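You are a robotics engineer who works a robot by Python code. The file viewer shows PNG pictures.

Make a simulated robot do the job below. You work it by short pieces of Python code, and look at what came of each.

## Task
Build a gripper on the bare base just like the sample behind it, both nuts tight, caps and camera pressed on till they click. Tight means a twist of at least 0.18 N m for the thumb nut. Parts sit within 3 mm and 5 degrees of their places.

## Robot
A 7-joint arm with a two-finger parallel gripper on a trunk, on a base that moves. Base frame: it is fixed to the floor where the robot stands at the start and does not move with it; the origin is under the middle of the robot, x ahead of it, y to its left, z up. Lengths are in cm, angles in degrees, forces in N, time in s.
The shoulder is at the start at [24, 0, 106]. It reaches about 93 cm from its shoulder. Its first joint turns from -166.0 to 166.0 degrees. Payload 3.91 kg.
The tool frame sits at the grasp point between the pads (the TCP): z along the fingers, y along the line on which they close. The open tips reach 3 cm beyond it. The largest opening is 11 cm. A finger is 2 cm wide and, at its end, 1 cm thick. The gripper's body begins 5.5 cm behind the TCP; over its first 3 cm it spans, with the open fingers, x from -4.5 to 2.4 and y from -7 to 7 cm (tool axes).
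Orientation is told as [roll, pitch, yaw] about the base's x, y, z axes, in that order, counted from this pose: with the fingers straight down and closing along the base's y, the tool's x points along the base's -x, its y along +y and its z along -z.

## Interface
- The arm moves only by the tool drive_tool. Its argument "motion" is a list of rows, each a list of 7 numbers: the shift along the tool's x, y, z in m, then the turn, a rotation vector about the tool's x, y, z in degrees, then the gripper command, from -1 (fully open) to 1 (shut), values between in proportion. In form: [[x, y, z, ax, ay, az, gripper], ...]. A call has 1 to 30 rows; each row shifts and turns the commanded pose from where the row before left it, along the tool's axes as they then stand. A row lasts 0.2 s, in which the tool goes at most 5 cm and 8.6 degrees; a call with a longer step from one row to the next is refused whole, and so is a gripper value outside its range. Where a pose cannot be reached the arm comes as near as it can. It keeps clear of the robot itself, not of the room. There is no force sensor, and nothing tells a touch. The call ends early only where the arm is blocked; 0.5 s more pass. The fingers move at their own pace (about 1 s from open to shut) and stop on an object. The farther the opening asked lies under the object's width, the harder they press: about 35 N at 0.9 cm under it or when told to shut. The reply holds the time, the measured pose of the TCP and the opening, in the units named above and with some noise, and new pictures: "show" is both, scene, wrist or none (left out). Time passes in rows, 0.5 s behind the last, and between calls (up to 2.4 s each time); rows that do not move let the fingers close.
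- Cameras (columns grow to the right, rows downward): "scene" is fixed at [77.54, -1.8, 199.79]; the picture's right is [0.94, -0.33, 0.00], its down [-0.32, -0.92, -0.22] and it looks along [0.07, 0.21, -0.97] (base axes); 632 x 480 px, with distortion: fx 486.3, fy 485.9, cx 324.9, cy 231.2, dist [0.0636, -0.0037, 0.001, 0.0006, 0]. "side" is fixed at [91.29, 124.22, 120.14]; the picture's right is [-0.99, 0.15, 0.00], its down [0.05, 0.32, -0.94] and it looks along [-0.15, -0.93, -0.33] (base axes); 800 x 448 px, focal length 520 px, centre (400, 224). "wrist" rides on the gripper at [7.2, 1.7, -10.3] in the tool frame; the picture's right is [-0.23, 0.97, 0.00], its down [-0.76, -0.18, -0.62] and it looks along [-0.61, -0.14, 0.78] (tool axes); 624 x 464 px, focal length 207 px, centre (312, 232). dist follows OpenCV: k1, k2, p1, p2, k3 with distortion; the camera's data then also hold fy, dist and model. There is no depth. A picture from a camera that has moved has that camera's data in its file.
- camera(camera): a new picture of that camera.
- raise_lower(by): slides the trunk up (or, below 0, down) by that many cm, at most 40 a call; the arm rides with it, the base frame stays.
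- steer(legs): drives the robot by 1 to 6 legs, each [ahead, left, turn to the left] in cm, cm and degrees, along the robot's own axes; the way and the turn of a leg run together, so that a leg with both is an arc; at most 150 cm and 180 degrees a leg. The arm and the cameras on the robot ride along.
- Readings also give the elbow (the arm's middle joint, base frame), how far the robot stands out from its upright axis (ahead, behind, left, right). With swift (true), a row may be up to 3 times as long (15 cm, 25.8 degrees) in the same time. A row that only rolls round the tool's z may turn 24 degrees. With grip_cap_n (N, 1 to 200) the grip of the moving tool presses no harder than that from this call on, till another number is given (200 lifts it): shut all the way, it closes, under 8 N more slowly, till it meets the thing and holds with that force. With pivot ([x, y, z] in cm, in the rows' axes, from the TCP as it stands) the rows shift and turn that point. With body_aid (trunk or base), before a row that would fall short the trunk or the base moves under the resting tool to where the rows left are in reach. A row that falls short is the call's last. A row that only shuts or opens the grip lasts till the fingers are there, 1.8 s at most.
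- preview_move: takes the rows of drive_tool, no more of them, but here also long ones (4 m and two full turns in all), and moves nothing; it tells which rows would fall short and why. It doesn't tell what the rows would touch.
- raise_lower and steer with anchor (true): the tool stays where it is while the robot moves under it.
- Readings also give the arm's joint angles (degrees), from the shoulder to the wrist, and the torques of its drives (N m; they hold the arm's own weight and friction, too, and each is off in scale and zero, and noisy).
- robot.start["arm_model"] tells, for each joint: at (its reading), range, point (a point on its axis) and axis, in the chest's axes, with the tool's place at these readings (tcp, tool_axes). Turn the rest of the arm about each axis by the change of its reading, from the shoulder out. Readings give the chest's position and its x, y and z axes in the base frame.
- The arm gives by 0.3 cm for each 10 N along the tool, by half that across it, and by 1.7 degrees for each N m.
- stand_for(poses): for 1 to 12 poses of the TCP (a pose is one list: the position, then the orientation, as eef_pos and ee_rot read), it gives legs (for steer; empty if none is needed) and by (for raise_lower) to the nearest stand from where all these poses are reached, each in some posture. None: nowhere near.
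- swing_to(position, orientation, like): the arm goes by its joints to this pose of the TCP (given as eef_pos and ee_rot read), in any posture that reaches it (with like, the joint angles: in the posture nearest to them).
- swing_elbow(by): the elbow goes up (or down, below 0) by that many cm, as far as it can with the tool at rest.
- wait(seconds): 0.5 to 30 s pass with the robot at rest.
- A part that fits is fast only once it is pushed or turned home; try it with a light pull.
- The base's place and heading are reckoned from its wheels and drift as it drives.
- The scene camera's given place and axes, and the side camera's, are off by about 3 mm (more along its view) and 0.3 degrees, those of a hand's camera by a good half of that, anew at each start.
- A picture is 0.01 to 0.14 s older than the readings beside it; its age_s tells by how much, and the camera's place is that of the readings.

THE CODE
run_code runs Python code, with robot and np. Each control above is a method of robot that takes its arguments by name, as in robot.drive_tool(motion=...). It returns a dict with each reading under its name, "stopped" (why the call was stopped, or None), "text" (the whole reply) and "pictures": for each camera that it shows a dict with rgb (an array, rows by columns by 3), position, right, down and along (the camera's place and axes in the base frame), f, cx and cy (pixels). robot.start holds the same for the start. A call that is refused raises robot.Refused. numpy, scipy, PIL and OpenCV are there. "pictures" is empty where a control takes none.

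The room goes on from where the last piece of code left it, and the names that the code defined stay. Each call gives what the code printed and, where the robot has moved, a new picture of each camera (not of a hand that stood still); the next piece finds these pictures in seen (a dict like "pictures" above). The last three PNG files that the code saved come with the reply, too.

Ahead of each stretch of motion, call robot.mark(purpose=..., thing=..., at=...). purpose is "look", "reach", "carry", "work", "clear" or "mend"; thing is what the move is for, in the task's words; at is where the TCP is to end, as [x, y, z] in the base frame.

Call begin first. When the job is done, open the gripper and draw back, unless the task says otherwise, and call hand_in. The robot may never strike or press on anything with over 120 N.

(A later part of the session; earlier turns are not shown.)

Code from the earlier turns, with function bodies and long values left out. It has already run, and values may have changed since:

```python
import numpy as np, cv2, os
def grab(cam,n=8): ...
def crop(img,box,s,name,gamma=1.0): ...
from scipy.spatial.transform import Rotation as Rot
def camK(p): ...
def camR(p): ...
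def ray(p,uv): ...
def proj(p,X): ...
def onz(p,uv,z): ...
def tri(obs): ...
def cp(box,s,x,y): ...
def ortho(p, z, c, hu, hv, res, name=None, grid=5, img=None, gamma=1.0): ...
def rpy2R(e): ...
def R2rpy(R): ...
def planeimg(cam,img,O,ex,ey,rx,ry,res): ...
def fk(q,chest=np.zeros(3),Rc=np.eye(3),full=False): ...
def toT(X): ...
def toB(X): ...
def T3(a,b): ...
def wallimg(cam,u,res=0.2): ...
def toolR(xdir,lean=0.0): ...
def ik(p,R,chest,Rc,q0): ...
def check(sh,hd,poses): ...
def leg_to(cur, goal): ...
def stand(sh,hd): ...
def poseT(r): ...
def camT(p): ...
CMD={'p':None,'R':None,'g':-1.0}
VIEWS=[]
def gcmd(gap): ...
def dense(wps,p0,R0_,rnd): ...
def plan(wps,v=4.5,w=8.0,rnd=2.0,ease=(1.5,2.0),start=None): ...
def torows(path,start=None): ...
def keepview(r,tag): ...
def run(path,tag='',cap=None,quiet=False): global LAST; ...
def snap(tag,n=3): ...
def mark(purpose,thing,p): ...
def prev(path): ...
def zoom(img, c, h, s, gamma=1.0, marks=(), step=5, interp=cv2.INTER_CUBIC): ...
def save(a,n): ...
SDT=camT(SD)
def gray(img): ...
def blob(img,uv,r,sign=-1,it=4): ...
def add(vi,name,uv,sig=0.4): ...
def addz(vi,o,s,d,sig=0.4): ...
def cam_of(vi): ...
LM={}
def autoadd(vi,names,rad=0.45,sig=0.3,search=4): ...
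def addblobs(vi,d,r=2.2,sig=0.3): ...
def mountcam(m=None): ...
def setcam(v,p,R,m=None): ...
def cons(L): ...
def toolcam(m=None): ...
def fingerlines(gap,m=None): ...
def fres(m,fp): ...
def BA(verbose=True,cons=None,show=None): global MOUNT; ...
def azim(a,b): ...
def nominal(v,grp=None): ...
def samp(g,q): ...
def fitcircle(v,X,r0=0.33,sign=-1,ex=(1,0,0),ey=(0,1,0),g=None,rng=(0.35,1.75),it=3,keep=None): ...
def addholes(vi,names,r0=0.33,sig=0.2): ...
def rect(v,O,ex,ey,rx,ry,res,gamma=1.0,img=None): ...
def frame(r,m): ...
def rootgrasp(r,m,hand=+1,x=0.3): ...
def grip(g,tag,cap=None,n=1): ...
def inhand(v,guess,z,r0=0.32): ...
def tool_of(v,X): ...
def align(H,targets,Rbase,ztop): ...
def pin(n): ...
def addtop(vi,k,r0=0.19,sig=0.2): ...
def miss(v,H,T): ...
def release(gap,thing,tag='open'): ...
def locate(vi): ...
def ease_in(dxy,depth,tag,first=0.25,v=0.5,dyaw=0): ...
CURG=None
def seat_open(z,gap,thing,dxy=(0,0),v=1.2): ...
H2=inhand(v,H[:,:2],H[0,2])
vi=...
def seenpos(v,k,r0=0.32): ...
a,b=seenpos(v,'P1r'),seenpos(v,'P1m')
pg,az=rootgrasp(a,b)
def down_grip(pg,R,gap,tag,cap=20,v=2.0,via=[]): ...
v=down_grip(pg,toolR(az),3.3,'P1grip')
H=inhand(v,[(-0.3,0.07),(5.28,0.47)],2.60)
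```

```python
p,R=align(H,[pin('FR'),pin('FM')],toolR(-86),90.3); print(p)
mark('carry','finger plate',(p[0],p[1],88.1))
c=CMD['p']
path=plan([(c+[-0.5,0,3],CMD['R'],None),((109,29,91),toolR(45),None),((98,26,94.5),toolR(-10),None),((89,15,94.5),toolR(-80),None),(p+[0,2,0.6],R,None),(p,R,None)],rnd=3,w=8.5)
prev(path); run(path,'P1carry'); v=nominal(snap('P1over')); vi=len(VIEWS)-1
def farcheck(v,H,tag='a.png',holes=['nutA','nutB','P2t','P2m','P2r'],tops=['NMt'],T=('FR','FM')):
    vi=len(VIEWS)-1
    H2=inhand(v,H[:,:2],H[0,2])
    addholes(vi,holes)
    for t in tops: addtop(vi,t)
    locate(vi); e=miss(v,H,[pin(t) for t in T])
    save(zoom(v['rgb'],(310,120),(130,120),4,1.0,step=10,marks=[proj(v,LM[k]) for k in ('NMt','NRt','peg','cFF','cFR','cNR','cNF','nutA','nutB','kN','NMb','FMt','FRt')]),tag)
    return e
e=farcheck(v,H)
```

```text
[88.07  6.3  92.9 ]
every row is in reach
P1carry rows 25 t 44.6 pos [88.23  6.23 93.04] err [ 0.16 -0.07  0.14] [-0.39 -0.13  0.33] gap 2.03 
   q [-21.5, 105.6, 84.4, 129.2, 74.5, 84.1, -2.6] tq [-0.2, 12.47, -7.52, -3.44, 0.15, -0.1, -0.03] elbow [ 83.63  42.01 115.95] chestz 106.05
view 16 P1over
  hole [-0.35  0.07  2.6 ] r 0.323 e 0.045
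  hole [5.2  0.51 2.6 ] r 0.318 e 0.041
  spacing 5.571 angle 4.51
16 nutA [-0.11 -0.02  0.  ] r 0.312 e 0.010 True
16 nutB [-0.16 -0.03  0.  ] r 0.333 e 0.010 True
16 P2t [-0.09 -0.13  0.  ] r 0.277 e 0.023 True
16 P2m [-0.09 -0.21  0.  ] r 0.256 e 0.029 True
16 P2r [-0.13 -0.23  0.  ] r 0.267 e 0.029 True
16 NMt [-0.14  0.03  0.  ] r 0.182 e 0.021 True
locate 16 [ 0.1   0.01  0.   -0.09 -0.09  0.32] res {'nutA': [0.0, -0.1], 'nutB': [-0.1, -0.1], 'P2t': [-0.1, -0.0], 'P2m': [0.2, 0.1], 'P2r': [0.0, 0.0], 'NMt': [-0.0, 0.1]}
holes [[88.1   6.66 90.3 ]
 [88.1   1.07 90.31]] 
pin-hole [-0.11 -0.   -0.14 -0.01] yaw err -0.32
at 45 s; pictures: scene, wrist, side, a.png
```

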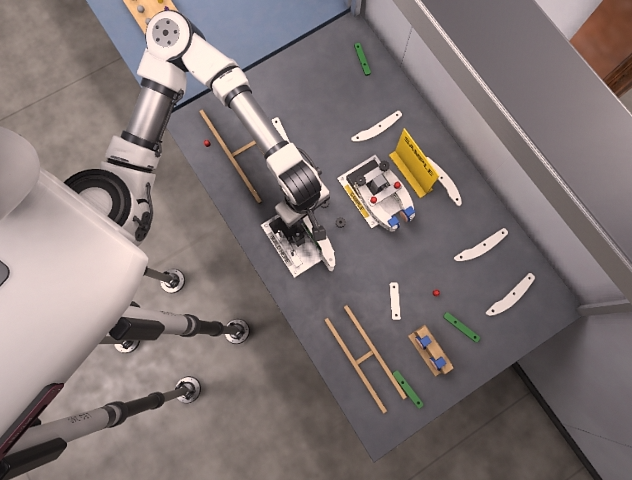

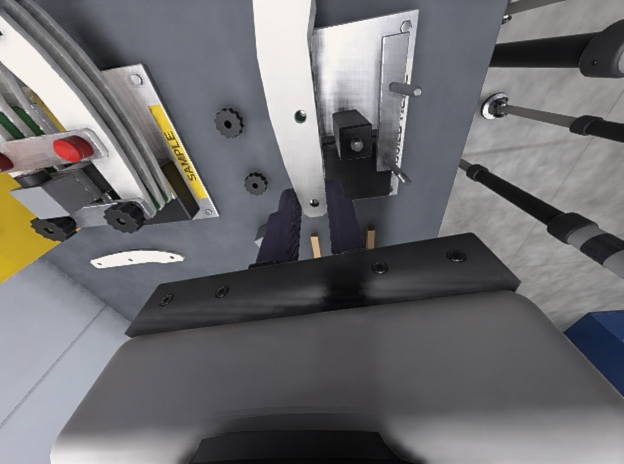

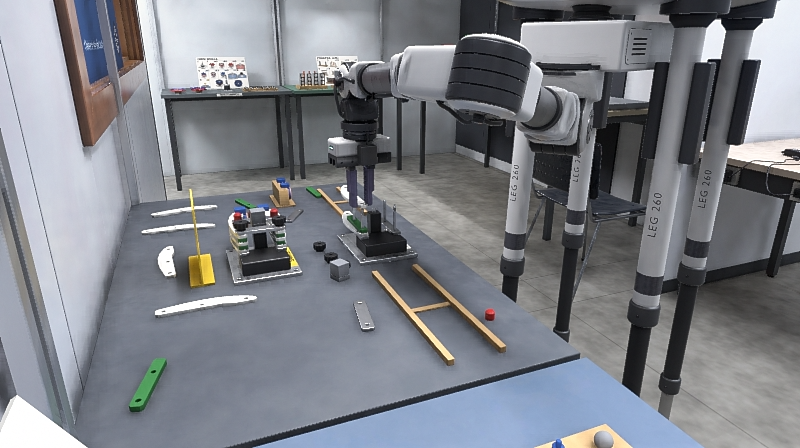

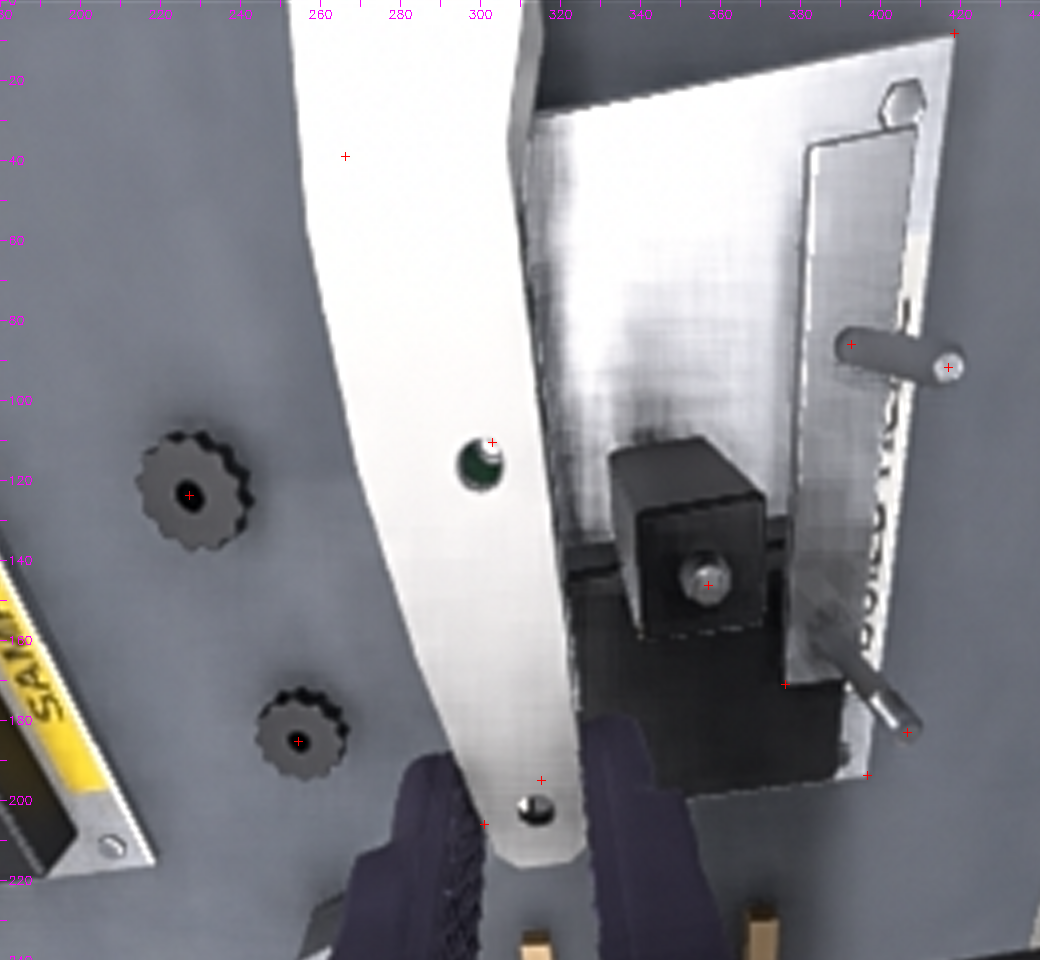

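```python
v=ease_in([-0.11,0.0],1.9,'P1in',dyaw=-0.3)
e=farcheck(v,H)
```

```text
P1in rows 6 t 46.1 pos [88.23  6.28 91.08] err [ 0.27 -0.02  0.08] [-0.29 -0.12  0.03] gap 2.03 
   q [-21.1, 104.5, 87.1, 129.9, 77.1, 82.7, -2.8] tq [-0.23, 12.9, -7.32, -2.5, 0.17, -0.05, -0.05] elbow [ 83.99  42.19 115.18] chestz 106.05
view 17 P1in
  hole [-0.35  0.05  2.6 ] r 0.327 e 0.042
  hole [5.21 0.51 2.6 ] r 0.341 e 0.008
  spacing 5.578 angle 4.79
17 nutA [-0.15 -0.01  0.  ] r 0.302 e 0.009 True
17 nutB [-0.19 -0.01  0.  ] r 0.330 e 0.009 True
17 P2t [-0.17 -0.07  0.  ] r 0.289 e 0.020 True
17 P2m [-0.25 -0.12  0.  ] r 0.266 e 0.018 True
17 P2r [-0.28 -0.16  0.  ] r 0.286 e 0.032 True
17 NMt [-0.15  0.01  0.  ] r 0.173 e 0.022 True
locate 17 [ 0.13  0.01  0.01 -0.09 -0.14  0.13] res {'nutA': [0.0, -0.1], 'nutB': [-0.1, -0.0], 'P2t': [0.0, -0.1], 'P2m': [-0.1, 0.0], 'P2r': [0.0, 0.1], 'NMt': [-0.0, 0.0]}
holes [[88.03  6.66 88.41]
 [87.98  1.07 88.42]] 
pin-hole [-0.03  0.   -0.01 -0.01] yaw err 0.17
at 46 s; pictures: scene, wrist, side, a.png
```

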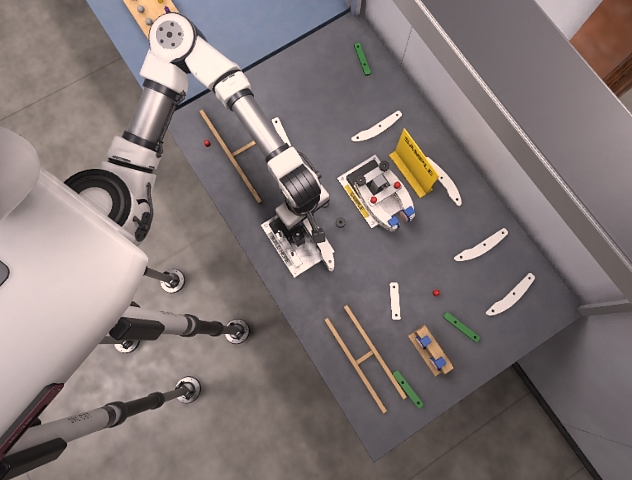

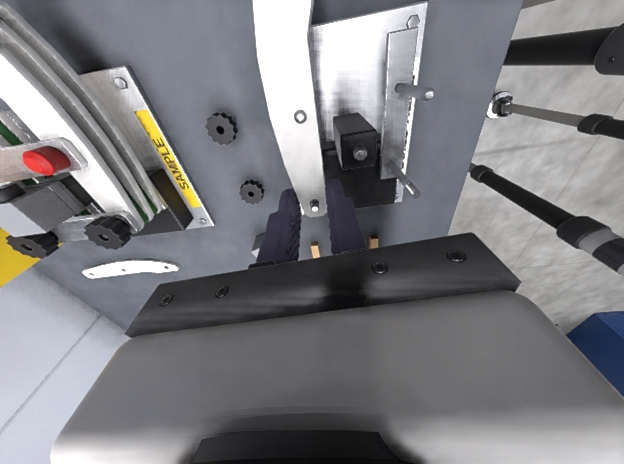

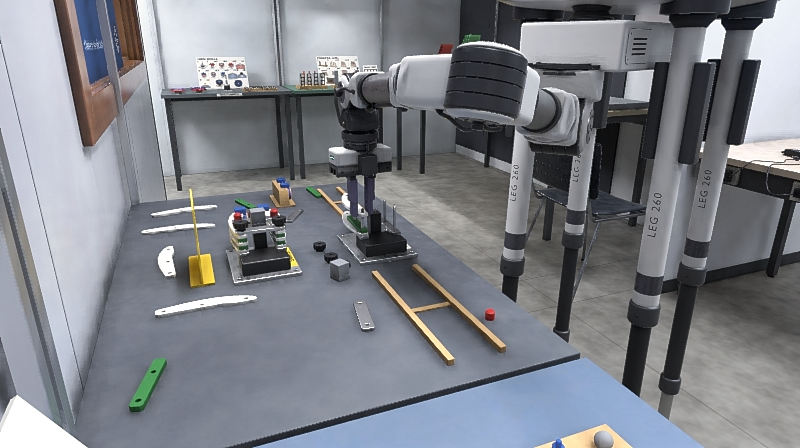

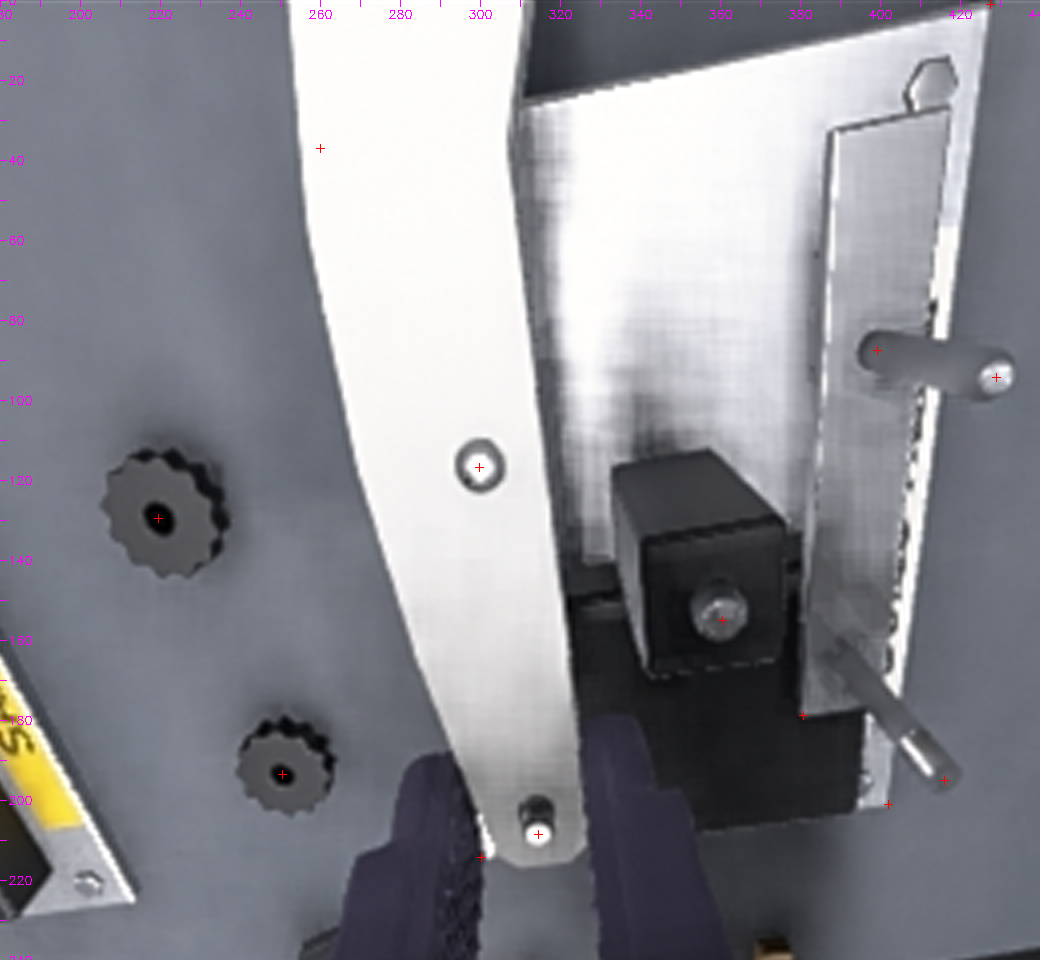

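```python
cc=dict(position=np.array([77.97,46.48,87.5]),R=toolR(-4.54))
for uv in [(459,213),(472,204),(484,218),(472,231)]:
    d=ray(SDT,uv)[0]; o=SDT['position']; 
    for y in (0.0,):
        n=cc['R'][:,1]; t=((cc['position']+y*n-o)@n)/(d@n); print('cam box',(o+t*d-cc['position'])@cc['R'])
v=seat_open(88.15,3.0,'finger plate',(-0.01,0.0))
H2=inhand(v,H[:,:2],H[0,2])
save(zoom(v['rgb'],(330,130),(130,130),3,1.0,step=10),'a.png')
ex,ey=frame(LM['G1r'],LM['G1m']); cen=LM['G1r']+3.75*ex+[0.09,-0.15,0]; azx=azim(LM['G1r'],LM['G1m'])+90; Rg=toolR(azx,25)
def cornerpose(cen,azx,R,off,z,cx=-1):
    a=np.radians(azx); c=np.array([cen[0]+off*np.cos(a),cen[1]+off*np.sin(a),z]); return c-R@np.array([cx,0,3])
pg=cornerpose(cen,azx,Rg,-0.35,80.02); print(cen,azx,pg)
if abs(H2[1,0]-H[1,0])<0.1:
    run(release(3.0,'finger plate'),'open')
    c=CMD['p'].copy(); c[2]=94
    mark('reach','green spacer',pg)
    path=plan([(c,CMD['R'],None),((101,25,94),toolR(-55,10),-1),(pg+[-3,0,6],Rg,None),(pg+[-0.6,0.15,3.5],Rg,None)],rnd=2.5,w=8.5)
    prev(path)
```

```text
cam box [ 10.59  -0.   -12.68]
cam box [  8.89  -0.   -13.67]
cam box [  7.13   0.   -11.66]
cam box [  8.7    0.   -10.11]
seat rows 5 t 47.4 pos [88.14  6.25 88.5 ] err [ 0.19 -0.05  0.35] [-0.29 -0.12  0.03] gap 2.03 
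   q [-20.5, 102.9, 90.9, 130.5, 80.8, 80.7, -3.5] tq [-0.22, 11.9, -5.54, -1.56, 0.11, -0.19, -0.17] elbow [ 84.13  42.16 114.04] chestz 106.07
view 18 seat
  hole [-0.38  0.03  2.6 ] r 0.334 e 0.055
  hole [5.18 0.49 2.6 ] r 0.379 e 0.052
  spacing 5.576 angle 4.77
[126.31  36.84  80.64] -15.535896715859252 [125.63  37.03  83.16]
open rows 1 t 48.2 pos [88.19  6.16 88.27] err [ 0.24 -0.14  0.12] [-0.02  0.3   0.03] gap 3.03 
   q [-20.2, 102.8, 91.3, 130.2, 80.6, 80.8, -3.4] tq [0.2, 13.37, -7.74, -1.97, 0.08, 0.03, -0.02] elbow [ 84.48  41.74 113.94] chestz 106.04
every row is in reach
at 48 s; pictures: scene, wrist, side, a.png
```

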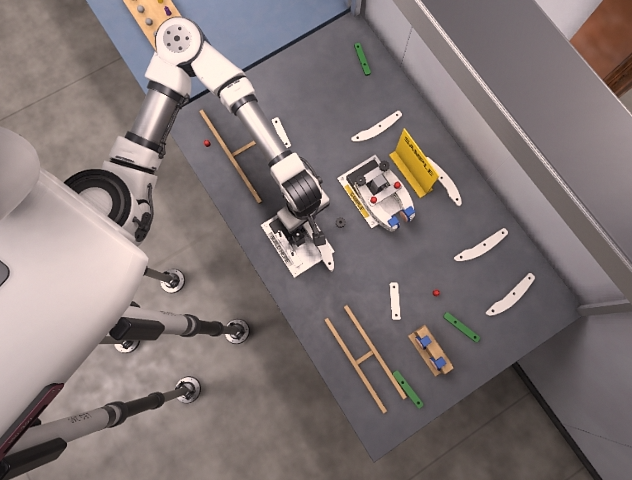

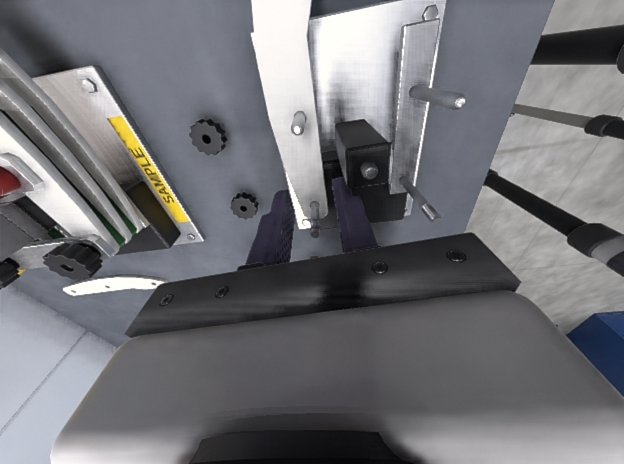

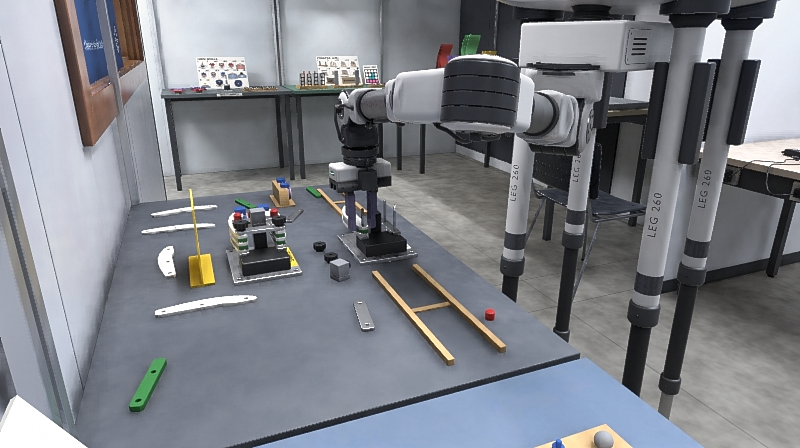

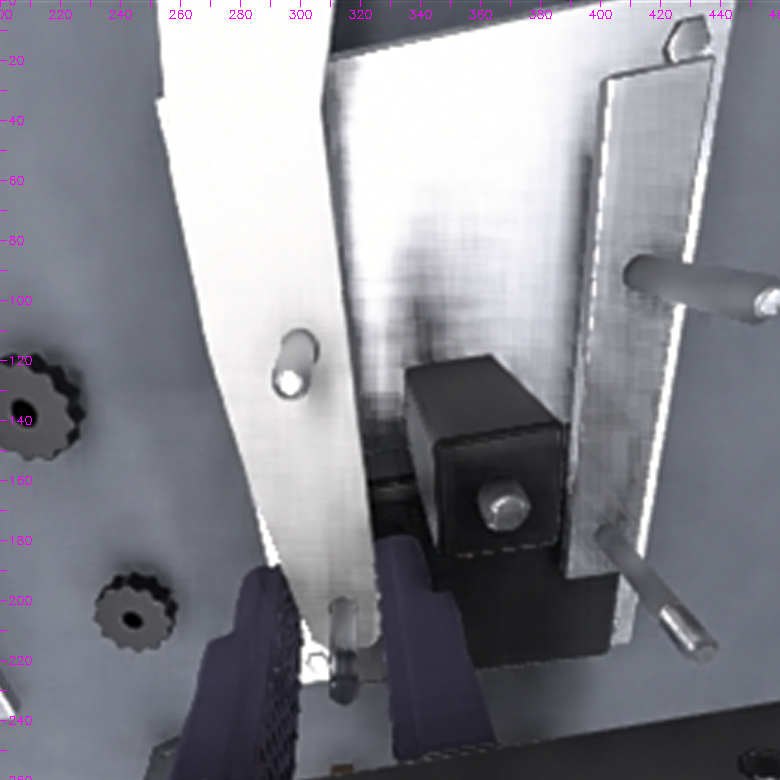

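```python
run(path,'G1hover'); v=nominal(snap('G1hover')); vi=len(VIEWS)-1
addholes(vi,['G1r','G1m'])
a,b=seenpos(v,'G1r'),seenpos(v,'G1m'); print(a,b,np.linalg.norm(a-b))
ex,ey=frame(a,b); save(rect(v,a,ex,-ey,(-3,11),(-3,3),0.0125),'a.png')
```

```text
G1hover rows 15 t 52.4 pos [125.11  37.2   86.88] err [0.08 0.02 0.22] [-0.   -0.    0.24] gap 10.94 
   q [-29.6, 89.9, 91.2, 67.0, 90.8, 63.8, -2.7] tq [-0.07, 22.06, -8.12, -1.23, 0.07, -0.44, -0.15] elbow [ 81.3   46.97 106.31] chestz 106.18
view 19 G1hover
19 G1r [ 0.16 -0.07  0.  ] r 0.311 e 0.009 True
19 G1m [ 0.16 -0.04  0.  ] r 0.300 e 0.012 True
[127.39  40.53  80.64] [125.89  35.18  80.64] 5.55900805910111
at 52 s; pictures: scene, wrist, side, a.png
```

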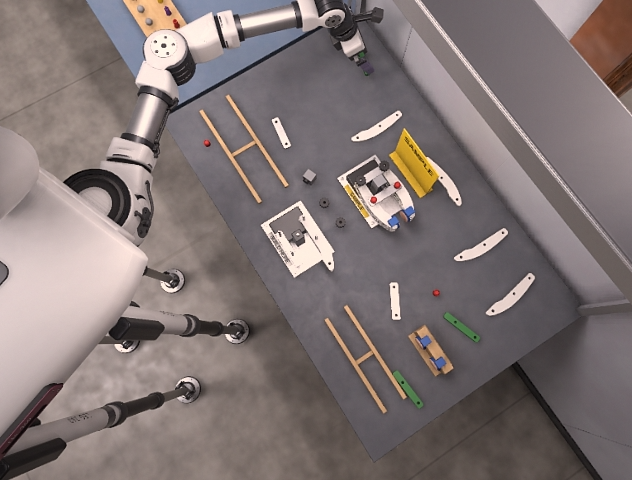

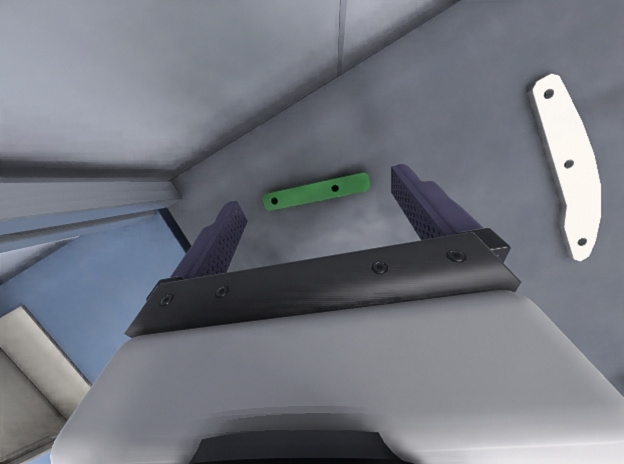

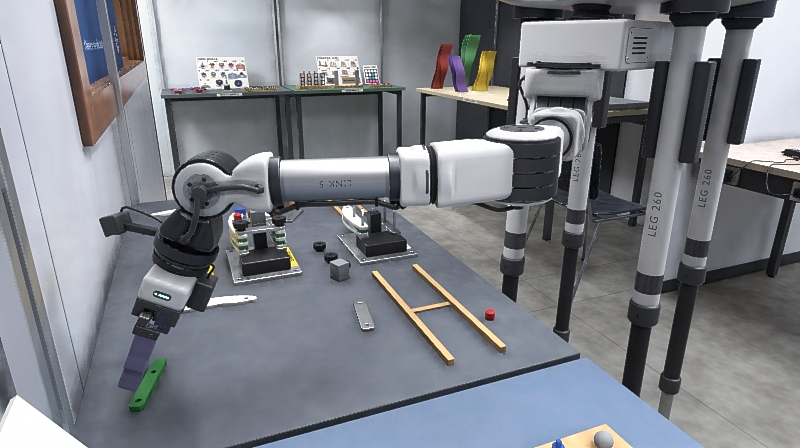

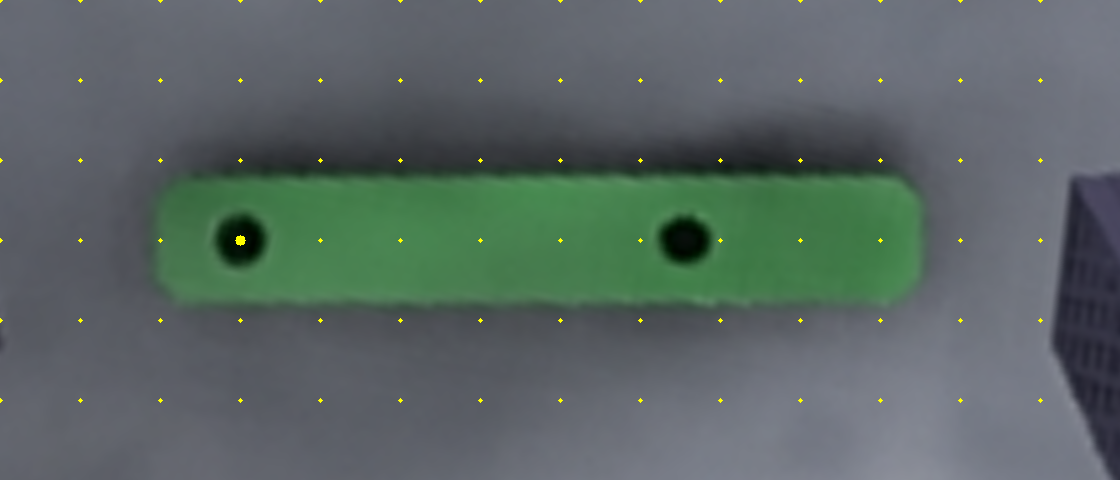

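```python
addholes(vi,['P2r','P2m','P2t'])
cen=a+3.75*ex; azx=azim(a,b)+90; Rg=toolR(azx,25)
pg=cornerpose(cen,azx,Rg,-0.4,79.92)
v=down_grip(pg,Rg,11,'G1grip',cap=20)
def inhand3(v,Hg,Rtool,r0=0.32):
    """holes in a plane that is level in the world when the tool has attitude Rtool; Hg = guesses in tool axes"""
    c=toolcam(); c['rgb']=v['rgb']; out=[]
    for X0 in Hg:
        X,r,e=fitcircle(c,X0,r0,ex=Rtool.T@[1,0,0],ey=Rtool.T@[0,1,0],it=5); out.append(X); print('  hole',X,'r %.3f e %.3f'%(r,e))
    if len(out)>1: print('  spacing %.3f'%np.linalg.norm(out[1]-out[0]))
    return np.array(out)
H=inhand3(v,tool_of(v,[a-[0,0,0.1],b-[0,0,0.1]]),Rg)
save(zoom(v['rgb'],(320,200),(120,60),5,0.8,step=10),'a.png')
```

```text
19 P2r [0.15 0.01 0.  ] r 0.315 e 0.007 True
19 P2m [0.16 0.01 0.  ] r 0.311 e 0.010 True
19 P2t [0.16 0.05 0.  ] r 0.327 e 0.008 True
G1grip rows 6 t 55.0 pos [125.72  37.02  83.05] err [ 0.08 -0.11 -0.01] [-0.    0.    0.27] gap 9.6 
   q [-28.1, 87.0, 92.8, 64.4, 92.1, 61.1, -1.5] tq [-0.52, 21.64, -7.86, -1.07, 0.09, -0.49, -0.05] elbow [ 82.09  46.35 104.05] chestz 106.18
view 20 G1grip
  hole [-0.4  -3.76  2.6 ] r 0.323 e 0.019
  hole [-0.4   1.85  2.6 ] r 0.319 e 0.012
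  spacing 5.616
at 55 s; pictures: scene, wrist, side, a.png
```

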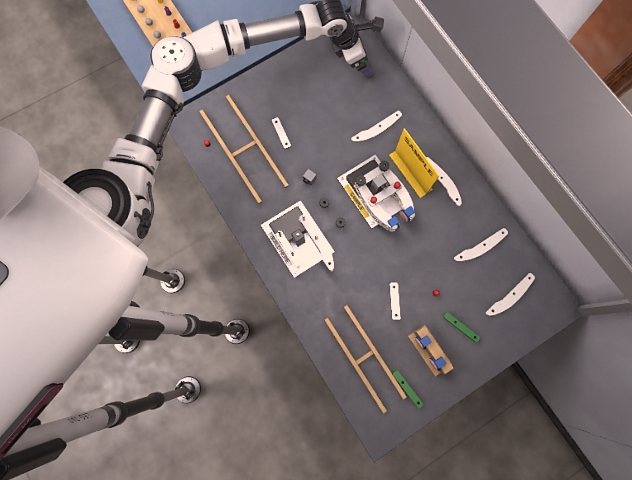

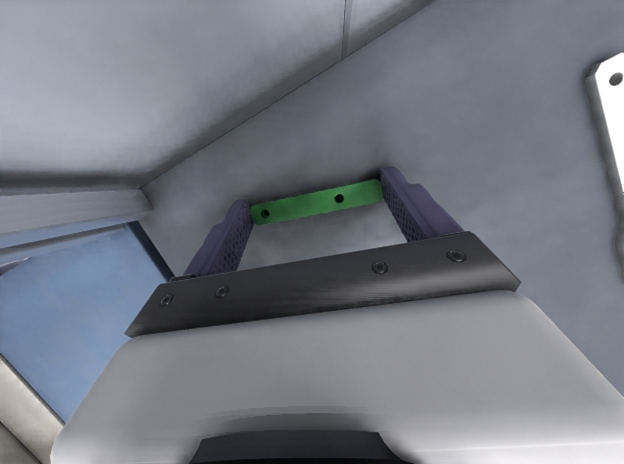

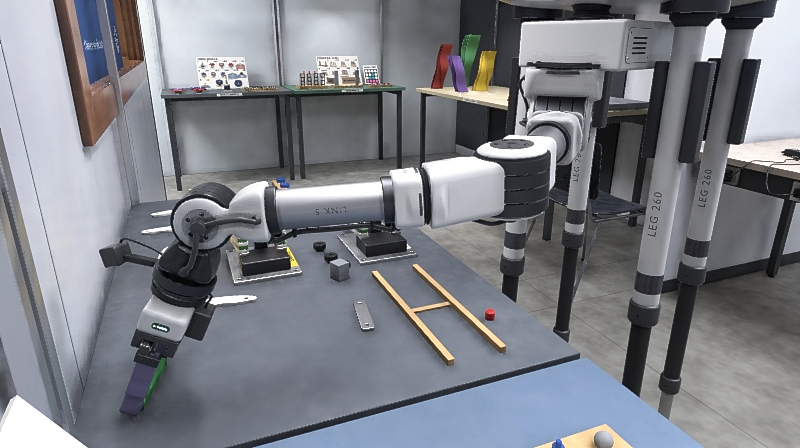

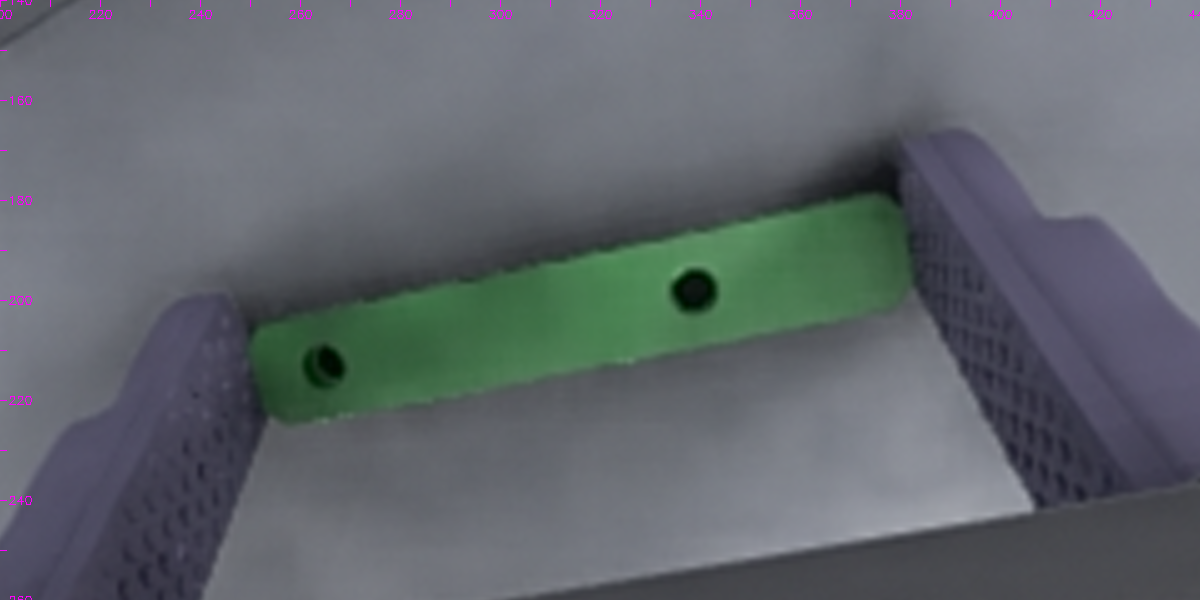

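```python
def rescale(H,L=5.6):
    c=mountcam()[0]; return c+(H-c)*L/np.linalg.norm(H[1]-H[0])
H=rescale(H); print(H)
p,R=align(H,[pin('FR'),pin('FM')],toolR(0,25),90.55); print(p)
mark('carry','green spacer',(p[0],p[1],89))
c=CMD['p']
path=plan([(c+[-1.5,0,4],CMD['R'],None),((105,25,94.5),toolR(-7,25),None),((91,11,94.5),R,None),(p+[0.3,1.5,0.7],R,None),(p,R,None)],rnd=3,w=8.5)
prev(path+plan([(p-[0,0,4.2],R,None)],start=(p,R,1.0))); run(path,'G1carry'); v=nominal(snap('G1over')); vi=len(VIEWS)-1
H2=inhand3(v,H,R)
addholes(vi,['nutA','nutB','P2t','P2m','P2r'])
ALLM=('NMt','NRt','peg','cFF','cFR','cNR','cNF','nutA','nutB','kN','NMb','FMt','FRt')
save(zoom(v['rgb'],(320,160),(150,120),4,1.0,step=10,marks=[proj(v,LM[k]) for k in ALLM]),'a.png')
```

```text
[[-0.38 -3.75  2.56]
 [-0.38  1.85  2.56]]
[87.24  2.91 93.03]
every row is in reach
G1carry rows 15 t 58.4 pos [87.43  2.68 93.18] err [ 0.19 -0.24  0.15] [-0.18  0.    0.16] gap 9.6 
   q [-13.6, 107.7, 84.6, 140.6, 98.6, 87.4, -109.3] tq [-0.66, 11.62, -7.17, -2.97, 0.66, 0.08, -0.08] elbow [ 85.76  37.88 117.22] chestz 105.89
view 21 G1over
  hole [-0.37 -3.73  2.56] r 0.341 e 0.013
  hole [-0.36  1.84  2.57] r 0.353 e 0.012
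  spacing 5.574
21 nutA [-0.08  0.08  0.  ] r 0.319 e 0.008 True
21 nutB [-0.14  0.06  0.  ] r 0.353 e 0.010 True
at 58 s; pictures: scene, wrist, side, a.png
```

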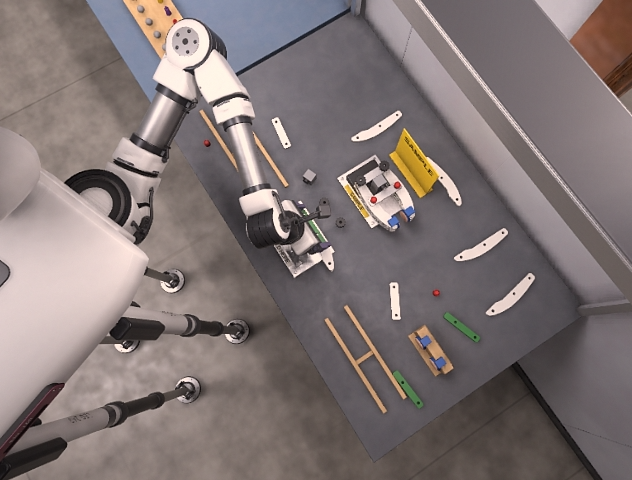

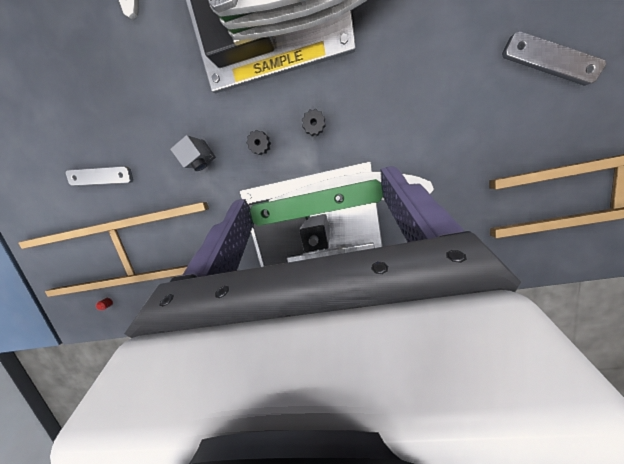

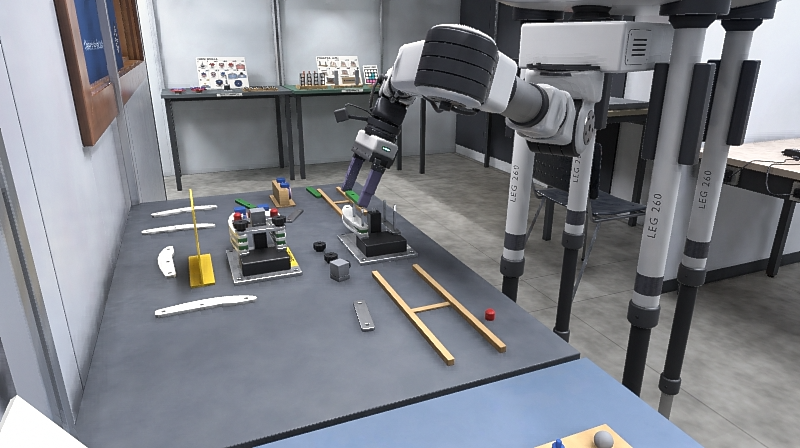

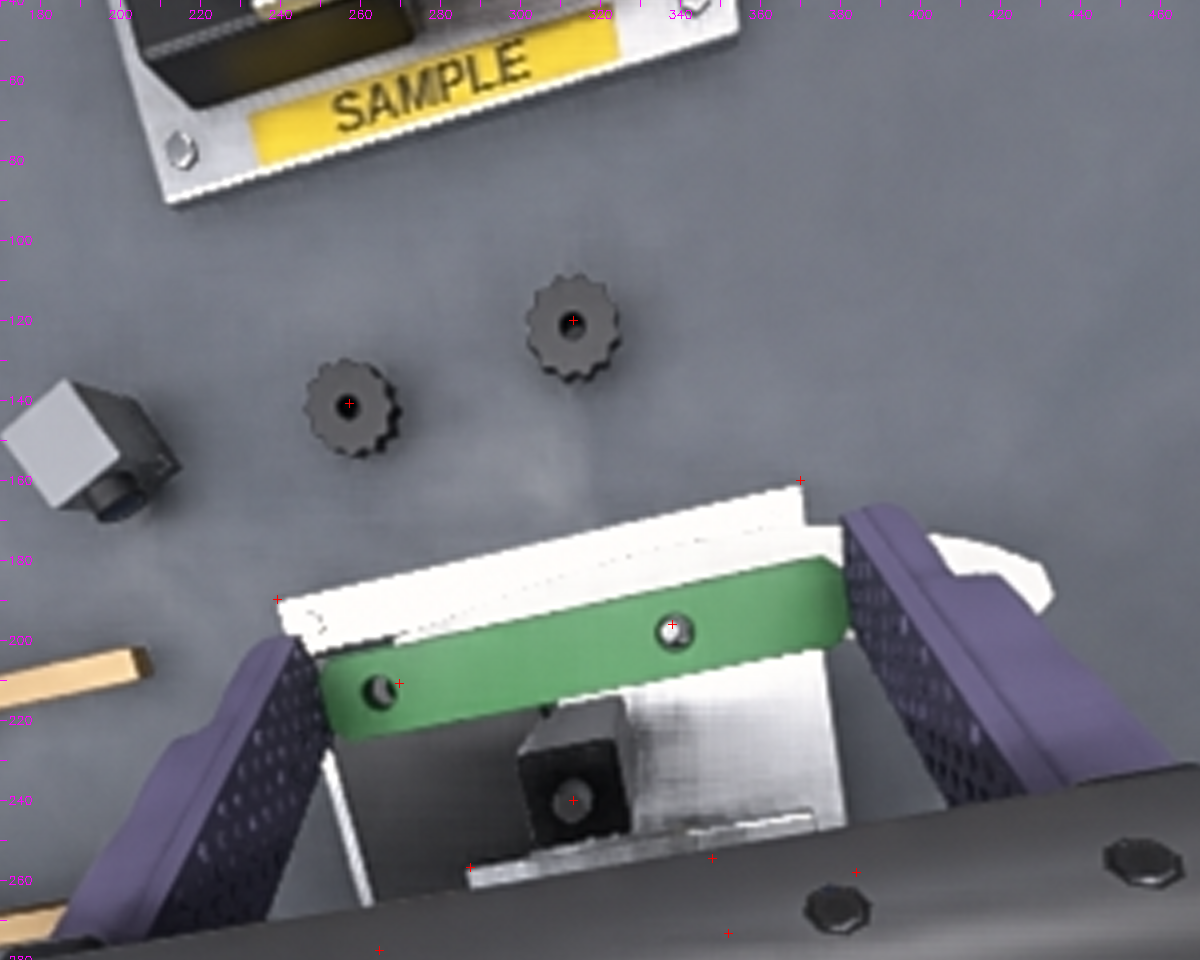

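```python
addholes(vi,['B1a','B1b'],r0=0.34)
addtop(vi,'peg',r0=0.36,sig=0.3)
addz(vi,(170,40),4,dict(cFF=(801,486),cFR=(277,601)))
for k in ('B2a','B2b'):
    X=seenpos(v,k,0.34); print(k,X-LM[k])
locate(vi); e=miss(v,H,[pin('FR'),pin('FM')])
save(np.hstack([zoom(v['rgb'],(265,213),(12,12),25,1.0,step=1,marks=[proj(v,LM['FRt'])]),zoom(v['rgb'],(339,198),(12,12),25,1.0,step=1,marks=[proj(v,LM['FMt'])])]),'b.png')
```

```text
21 B1a [0.03 0.09 0.  ] r 0.318 e 0.026 True
21 B1b [-0.    0.09  0.  ] r 0.330 e 0.026 True
21 peg [-0.    0.05  0.  ] r 0.453 e 0.036 True
B2a [-0.11  0.04  0.  ]
B2b [-0.14  0.06  0.  ]
locate 21 [ 0.05 -0.05  0.04 -0.18 -0.17  0.18] res {'nutA': [0.3, -0.1], 'nutB': [-0.0, -0.3], 'B1a': [-0.1, 0.1], 'B1b': [0.1, 0.0], 'peg': [-0.1, 0.6], 'cFF': [-0.7, -0.2], 'cFR': [-0.2, 0.2]}
holes [[88.04  6.61 90.58]
 [88.03  1.01 90.59]] 
pin-hole [-0.05  0.05 -0.06  0.06] yaw err -0.18
at 58 s; pictures: b.png
```

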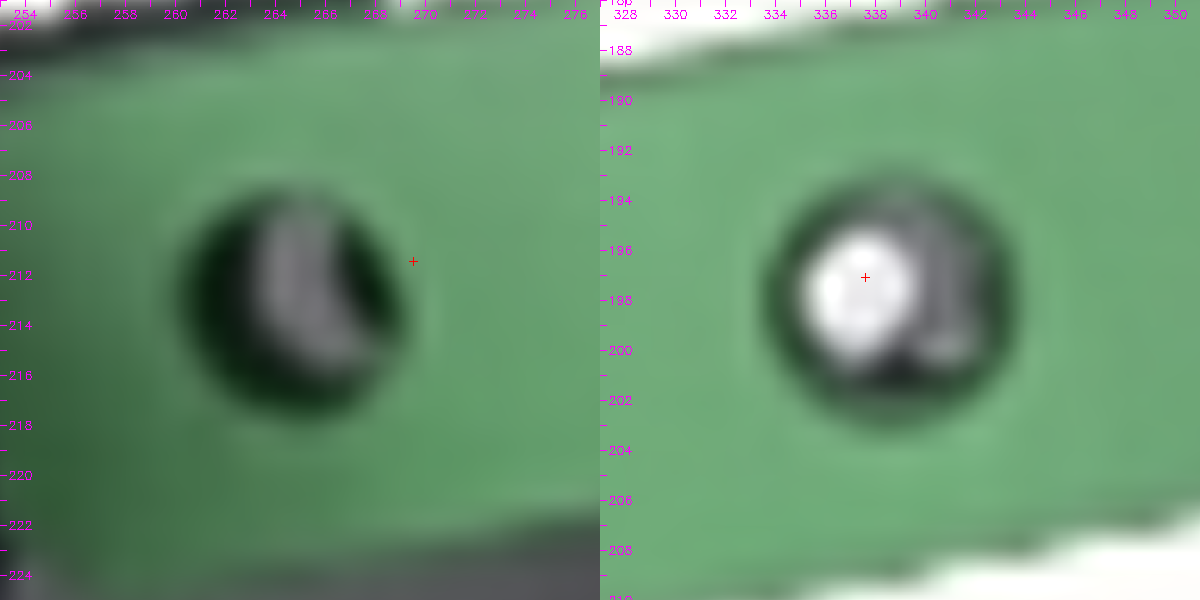

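```python
add(vi,'FMt',(337.3,197.6),0.3)
v=ease_in([-0.085,0.06],2.05,'G1in'); vi=len(VIEWS)-1
H2=inhand3(v,H,CMD['R'])
addholes(vi,['nutA','nutB','B1a','B1b']); addtop(vi,'FMt'); locate(vi); e=miss(v,H,[pin('FR'),pin('FM')])
save(zoom(v['rgb'],(320,200),(110,70),5,1.0,step=10),'a.png')
```

```text
G1in rows 6 t 59.9 pos [87.32  2.86 91.19] err [ 0.16 -0.11  0.21] [-0.09 -0.1   0.21] gap 9.6 
   q [-13.0, 106.6, 88.0, 141.4, 101.9, 86.4, -110.7] tq [0.2, 11.74, -6.5, -2.27, 0.6, 0.09, -0.05] elbow [ 85.93  37.68 116.13] chestz 105.89
view 22 G1in
  hole [-0.37 -3.75  2.56] r 0.359 e 0.099
  hole [-0.38  1.84  2.56] r 0.343 e 0.015
  spacing 5.589
22 nutA [-0.13  0.04  0.  ] r 0.317 e 0.026 True
22 nutB [-0.18  0.07  0.  ] r 0.343 e 0.011 True
22 B1a [-0.05 -0.04  0.  ] r 0.322 e 0.013 True
22 B1b [-0.07 -0.03  0.  ] r 0.317 e 0.017 True
22 FMt [-0.1   0.07  0.  ] r 0.197 e 0.008 True
locate 22 [ 0.1  -0.08  0.07 -0.06 -0.2   0.19] res {'nutA': [0.1, 0.0], 'nutB': [0.1, -0.3], 'B1a': [-0.0, -0.0], 'B1b': [-0.0, 0.1], 'FMt': [-0.0, 0.1]}
holes [[88.    6.64 88.57]
 [87.99  1.04 88.57]] 
pin-hole [-0.01  0.01 -0.03  0.02] yaw err -0.19
at 60 s; pictures: scene, wrist, side, a.png
```

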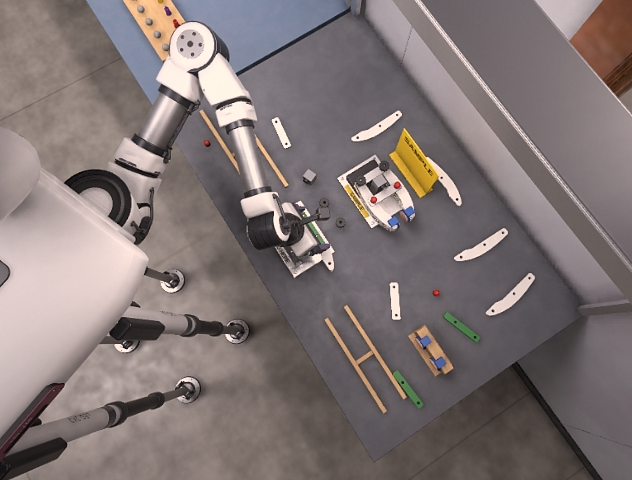

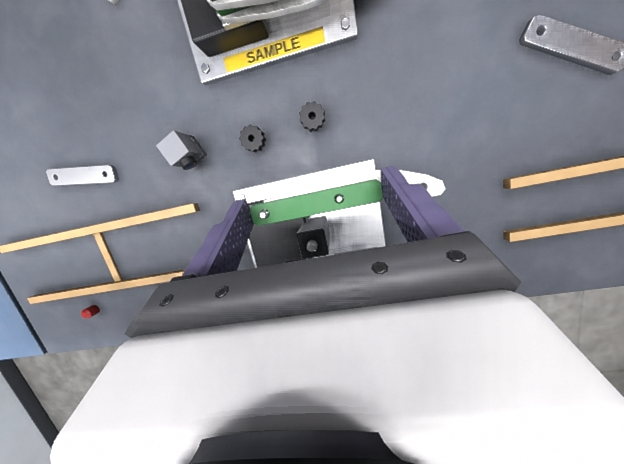

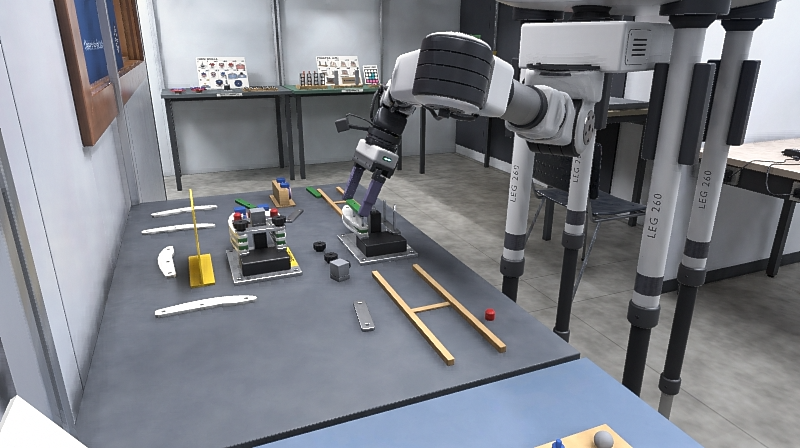

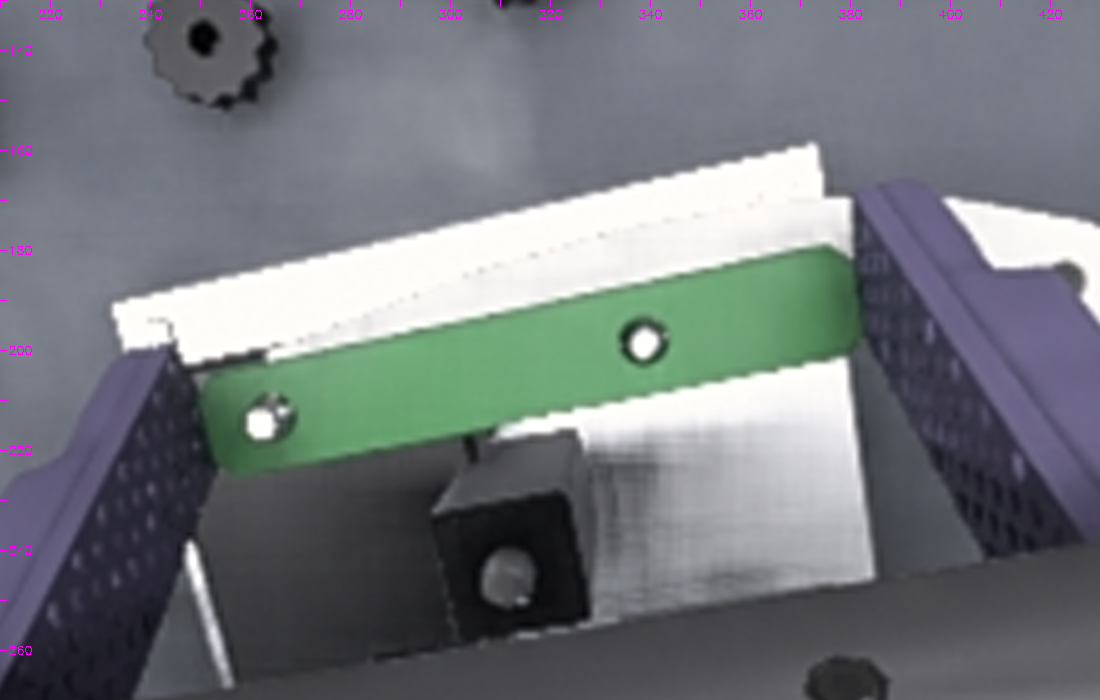

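```python
v=seat_open(88.95,11,'green spacer',(-0.015,0.01))
H2=inhand3(v,H,CMD['R'])
save(zoom(v['rgb'],(330,190),(130,90),4,1.0,step=10),'a.png')
pg,az=rootgrasp(LM['P2r']+[0.15,0,0],LM['P2m']+[0.15,0,0]); print(pg,az)
if np.abs(H2[1]-H[1]).max()<0.1:
    run(release(11,'green spacer'),'open')
    c=CMD['p'].copy(); c[2]=94.5
    mark('reach','finger plate',(pg[0],pg[1],83))
    path=plan([(c,CMD['R'],None),((103,18,95),toolR(-80,10),gcmd(4.0)),((pg[0]-2.5,pg[1]+2,91.5),toolR(az+12),None),((pg[0],pg[1]+0.5,87),toolR(az),None)],rnd=2.5,w=8.5)
    prev(path); run(path,'P2hover'); v=nominal(snap('P2hover')); vi=len(VIEWS)-1
    addholes(vi,['P2r','P2m'])
```

```text
seat rows 4 t 61.2 pos [87.31  2.85 89.17] err [ 0.17 -0.13  0.22] [-0.   -0.1   0.15] gap 9.6 
   q [-12.1, 105.3, 91.8, 141.7, 105.5, 85.7, -112.1] tq [0.14, 12.65, -5.98, -2.01, 0.35, 0.12, -0.07] elbow [ 86.76  37.4  115.48] chestz 105.9
view 23 seat
  hole [-0.38 -3.77  2.56] r 0.368 e 0.046
  hole [-0.47  1.83  2.52] r 0.438 e 0.035
  spacing 5.604
[124.52  18.35  80.45] -174.4980191193528
open rows 1 t 61.8 pos [87.31  2.86 89.17] err [ 0.17 -0.12  0.22] [-0.   -0.1   0.15] gap 11.0 
   q [-12.0, 105.4, 91.8, 141.7, 105.5, 85.7, -112.1] tq [-0.57, 12.17, -6.83, -1.99, 0.61, 0.09, -0.07] elbow [ 86.52  37.06 115.44] chestz 105.89
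every row is in reach
P2hover rows 24 t 67.1 pos [124.59  18.87  87.15] err [0.06 0.02 0.15] [-0.12  0.19  0.2 ] gap 4.02 
   q [0.9, 91.4, 89.4, 42.8, 89.3, 91.4, 150.3] tq [-0.31, 22.99, -5.25, -0.66, 0.15, -0.08, -0.14] elbow [ 90.11  30.36 106.74] chestz 105.89
view 24 P2hover
24 P2r [ 0.04 -0.08  0.  ] r 0.312 e 0.007 True
24 P2m [ 0.07 -0.05  0.  ] r 0.307 e 0.009 True
at 67 s; pictures: scene, wrist, side, a.png
```

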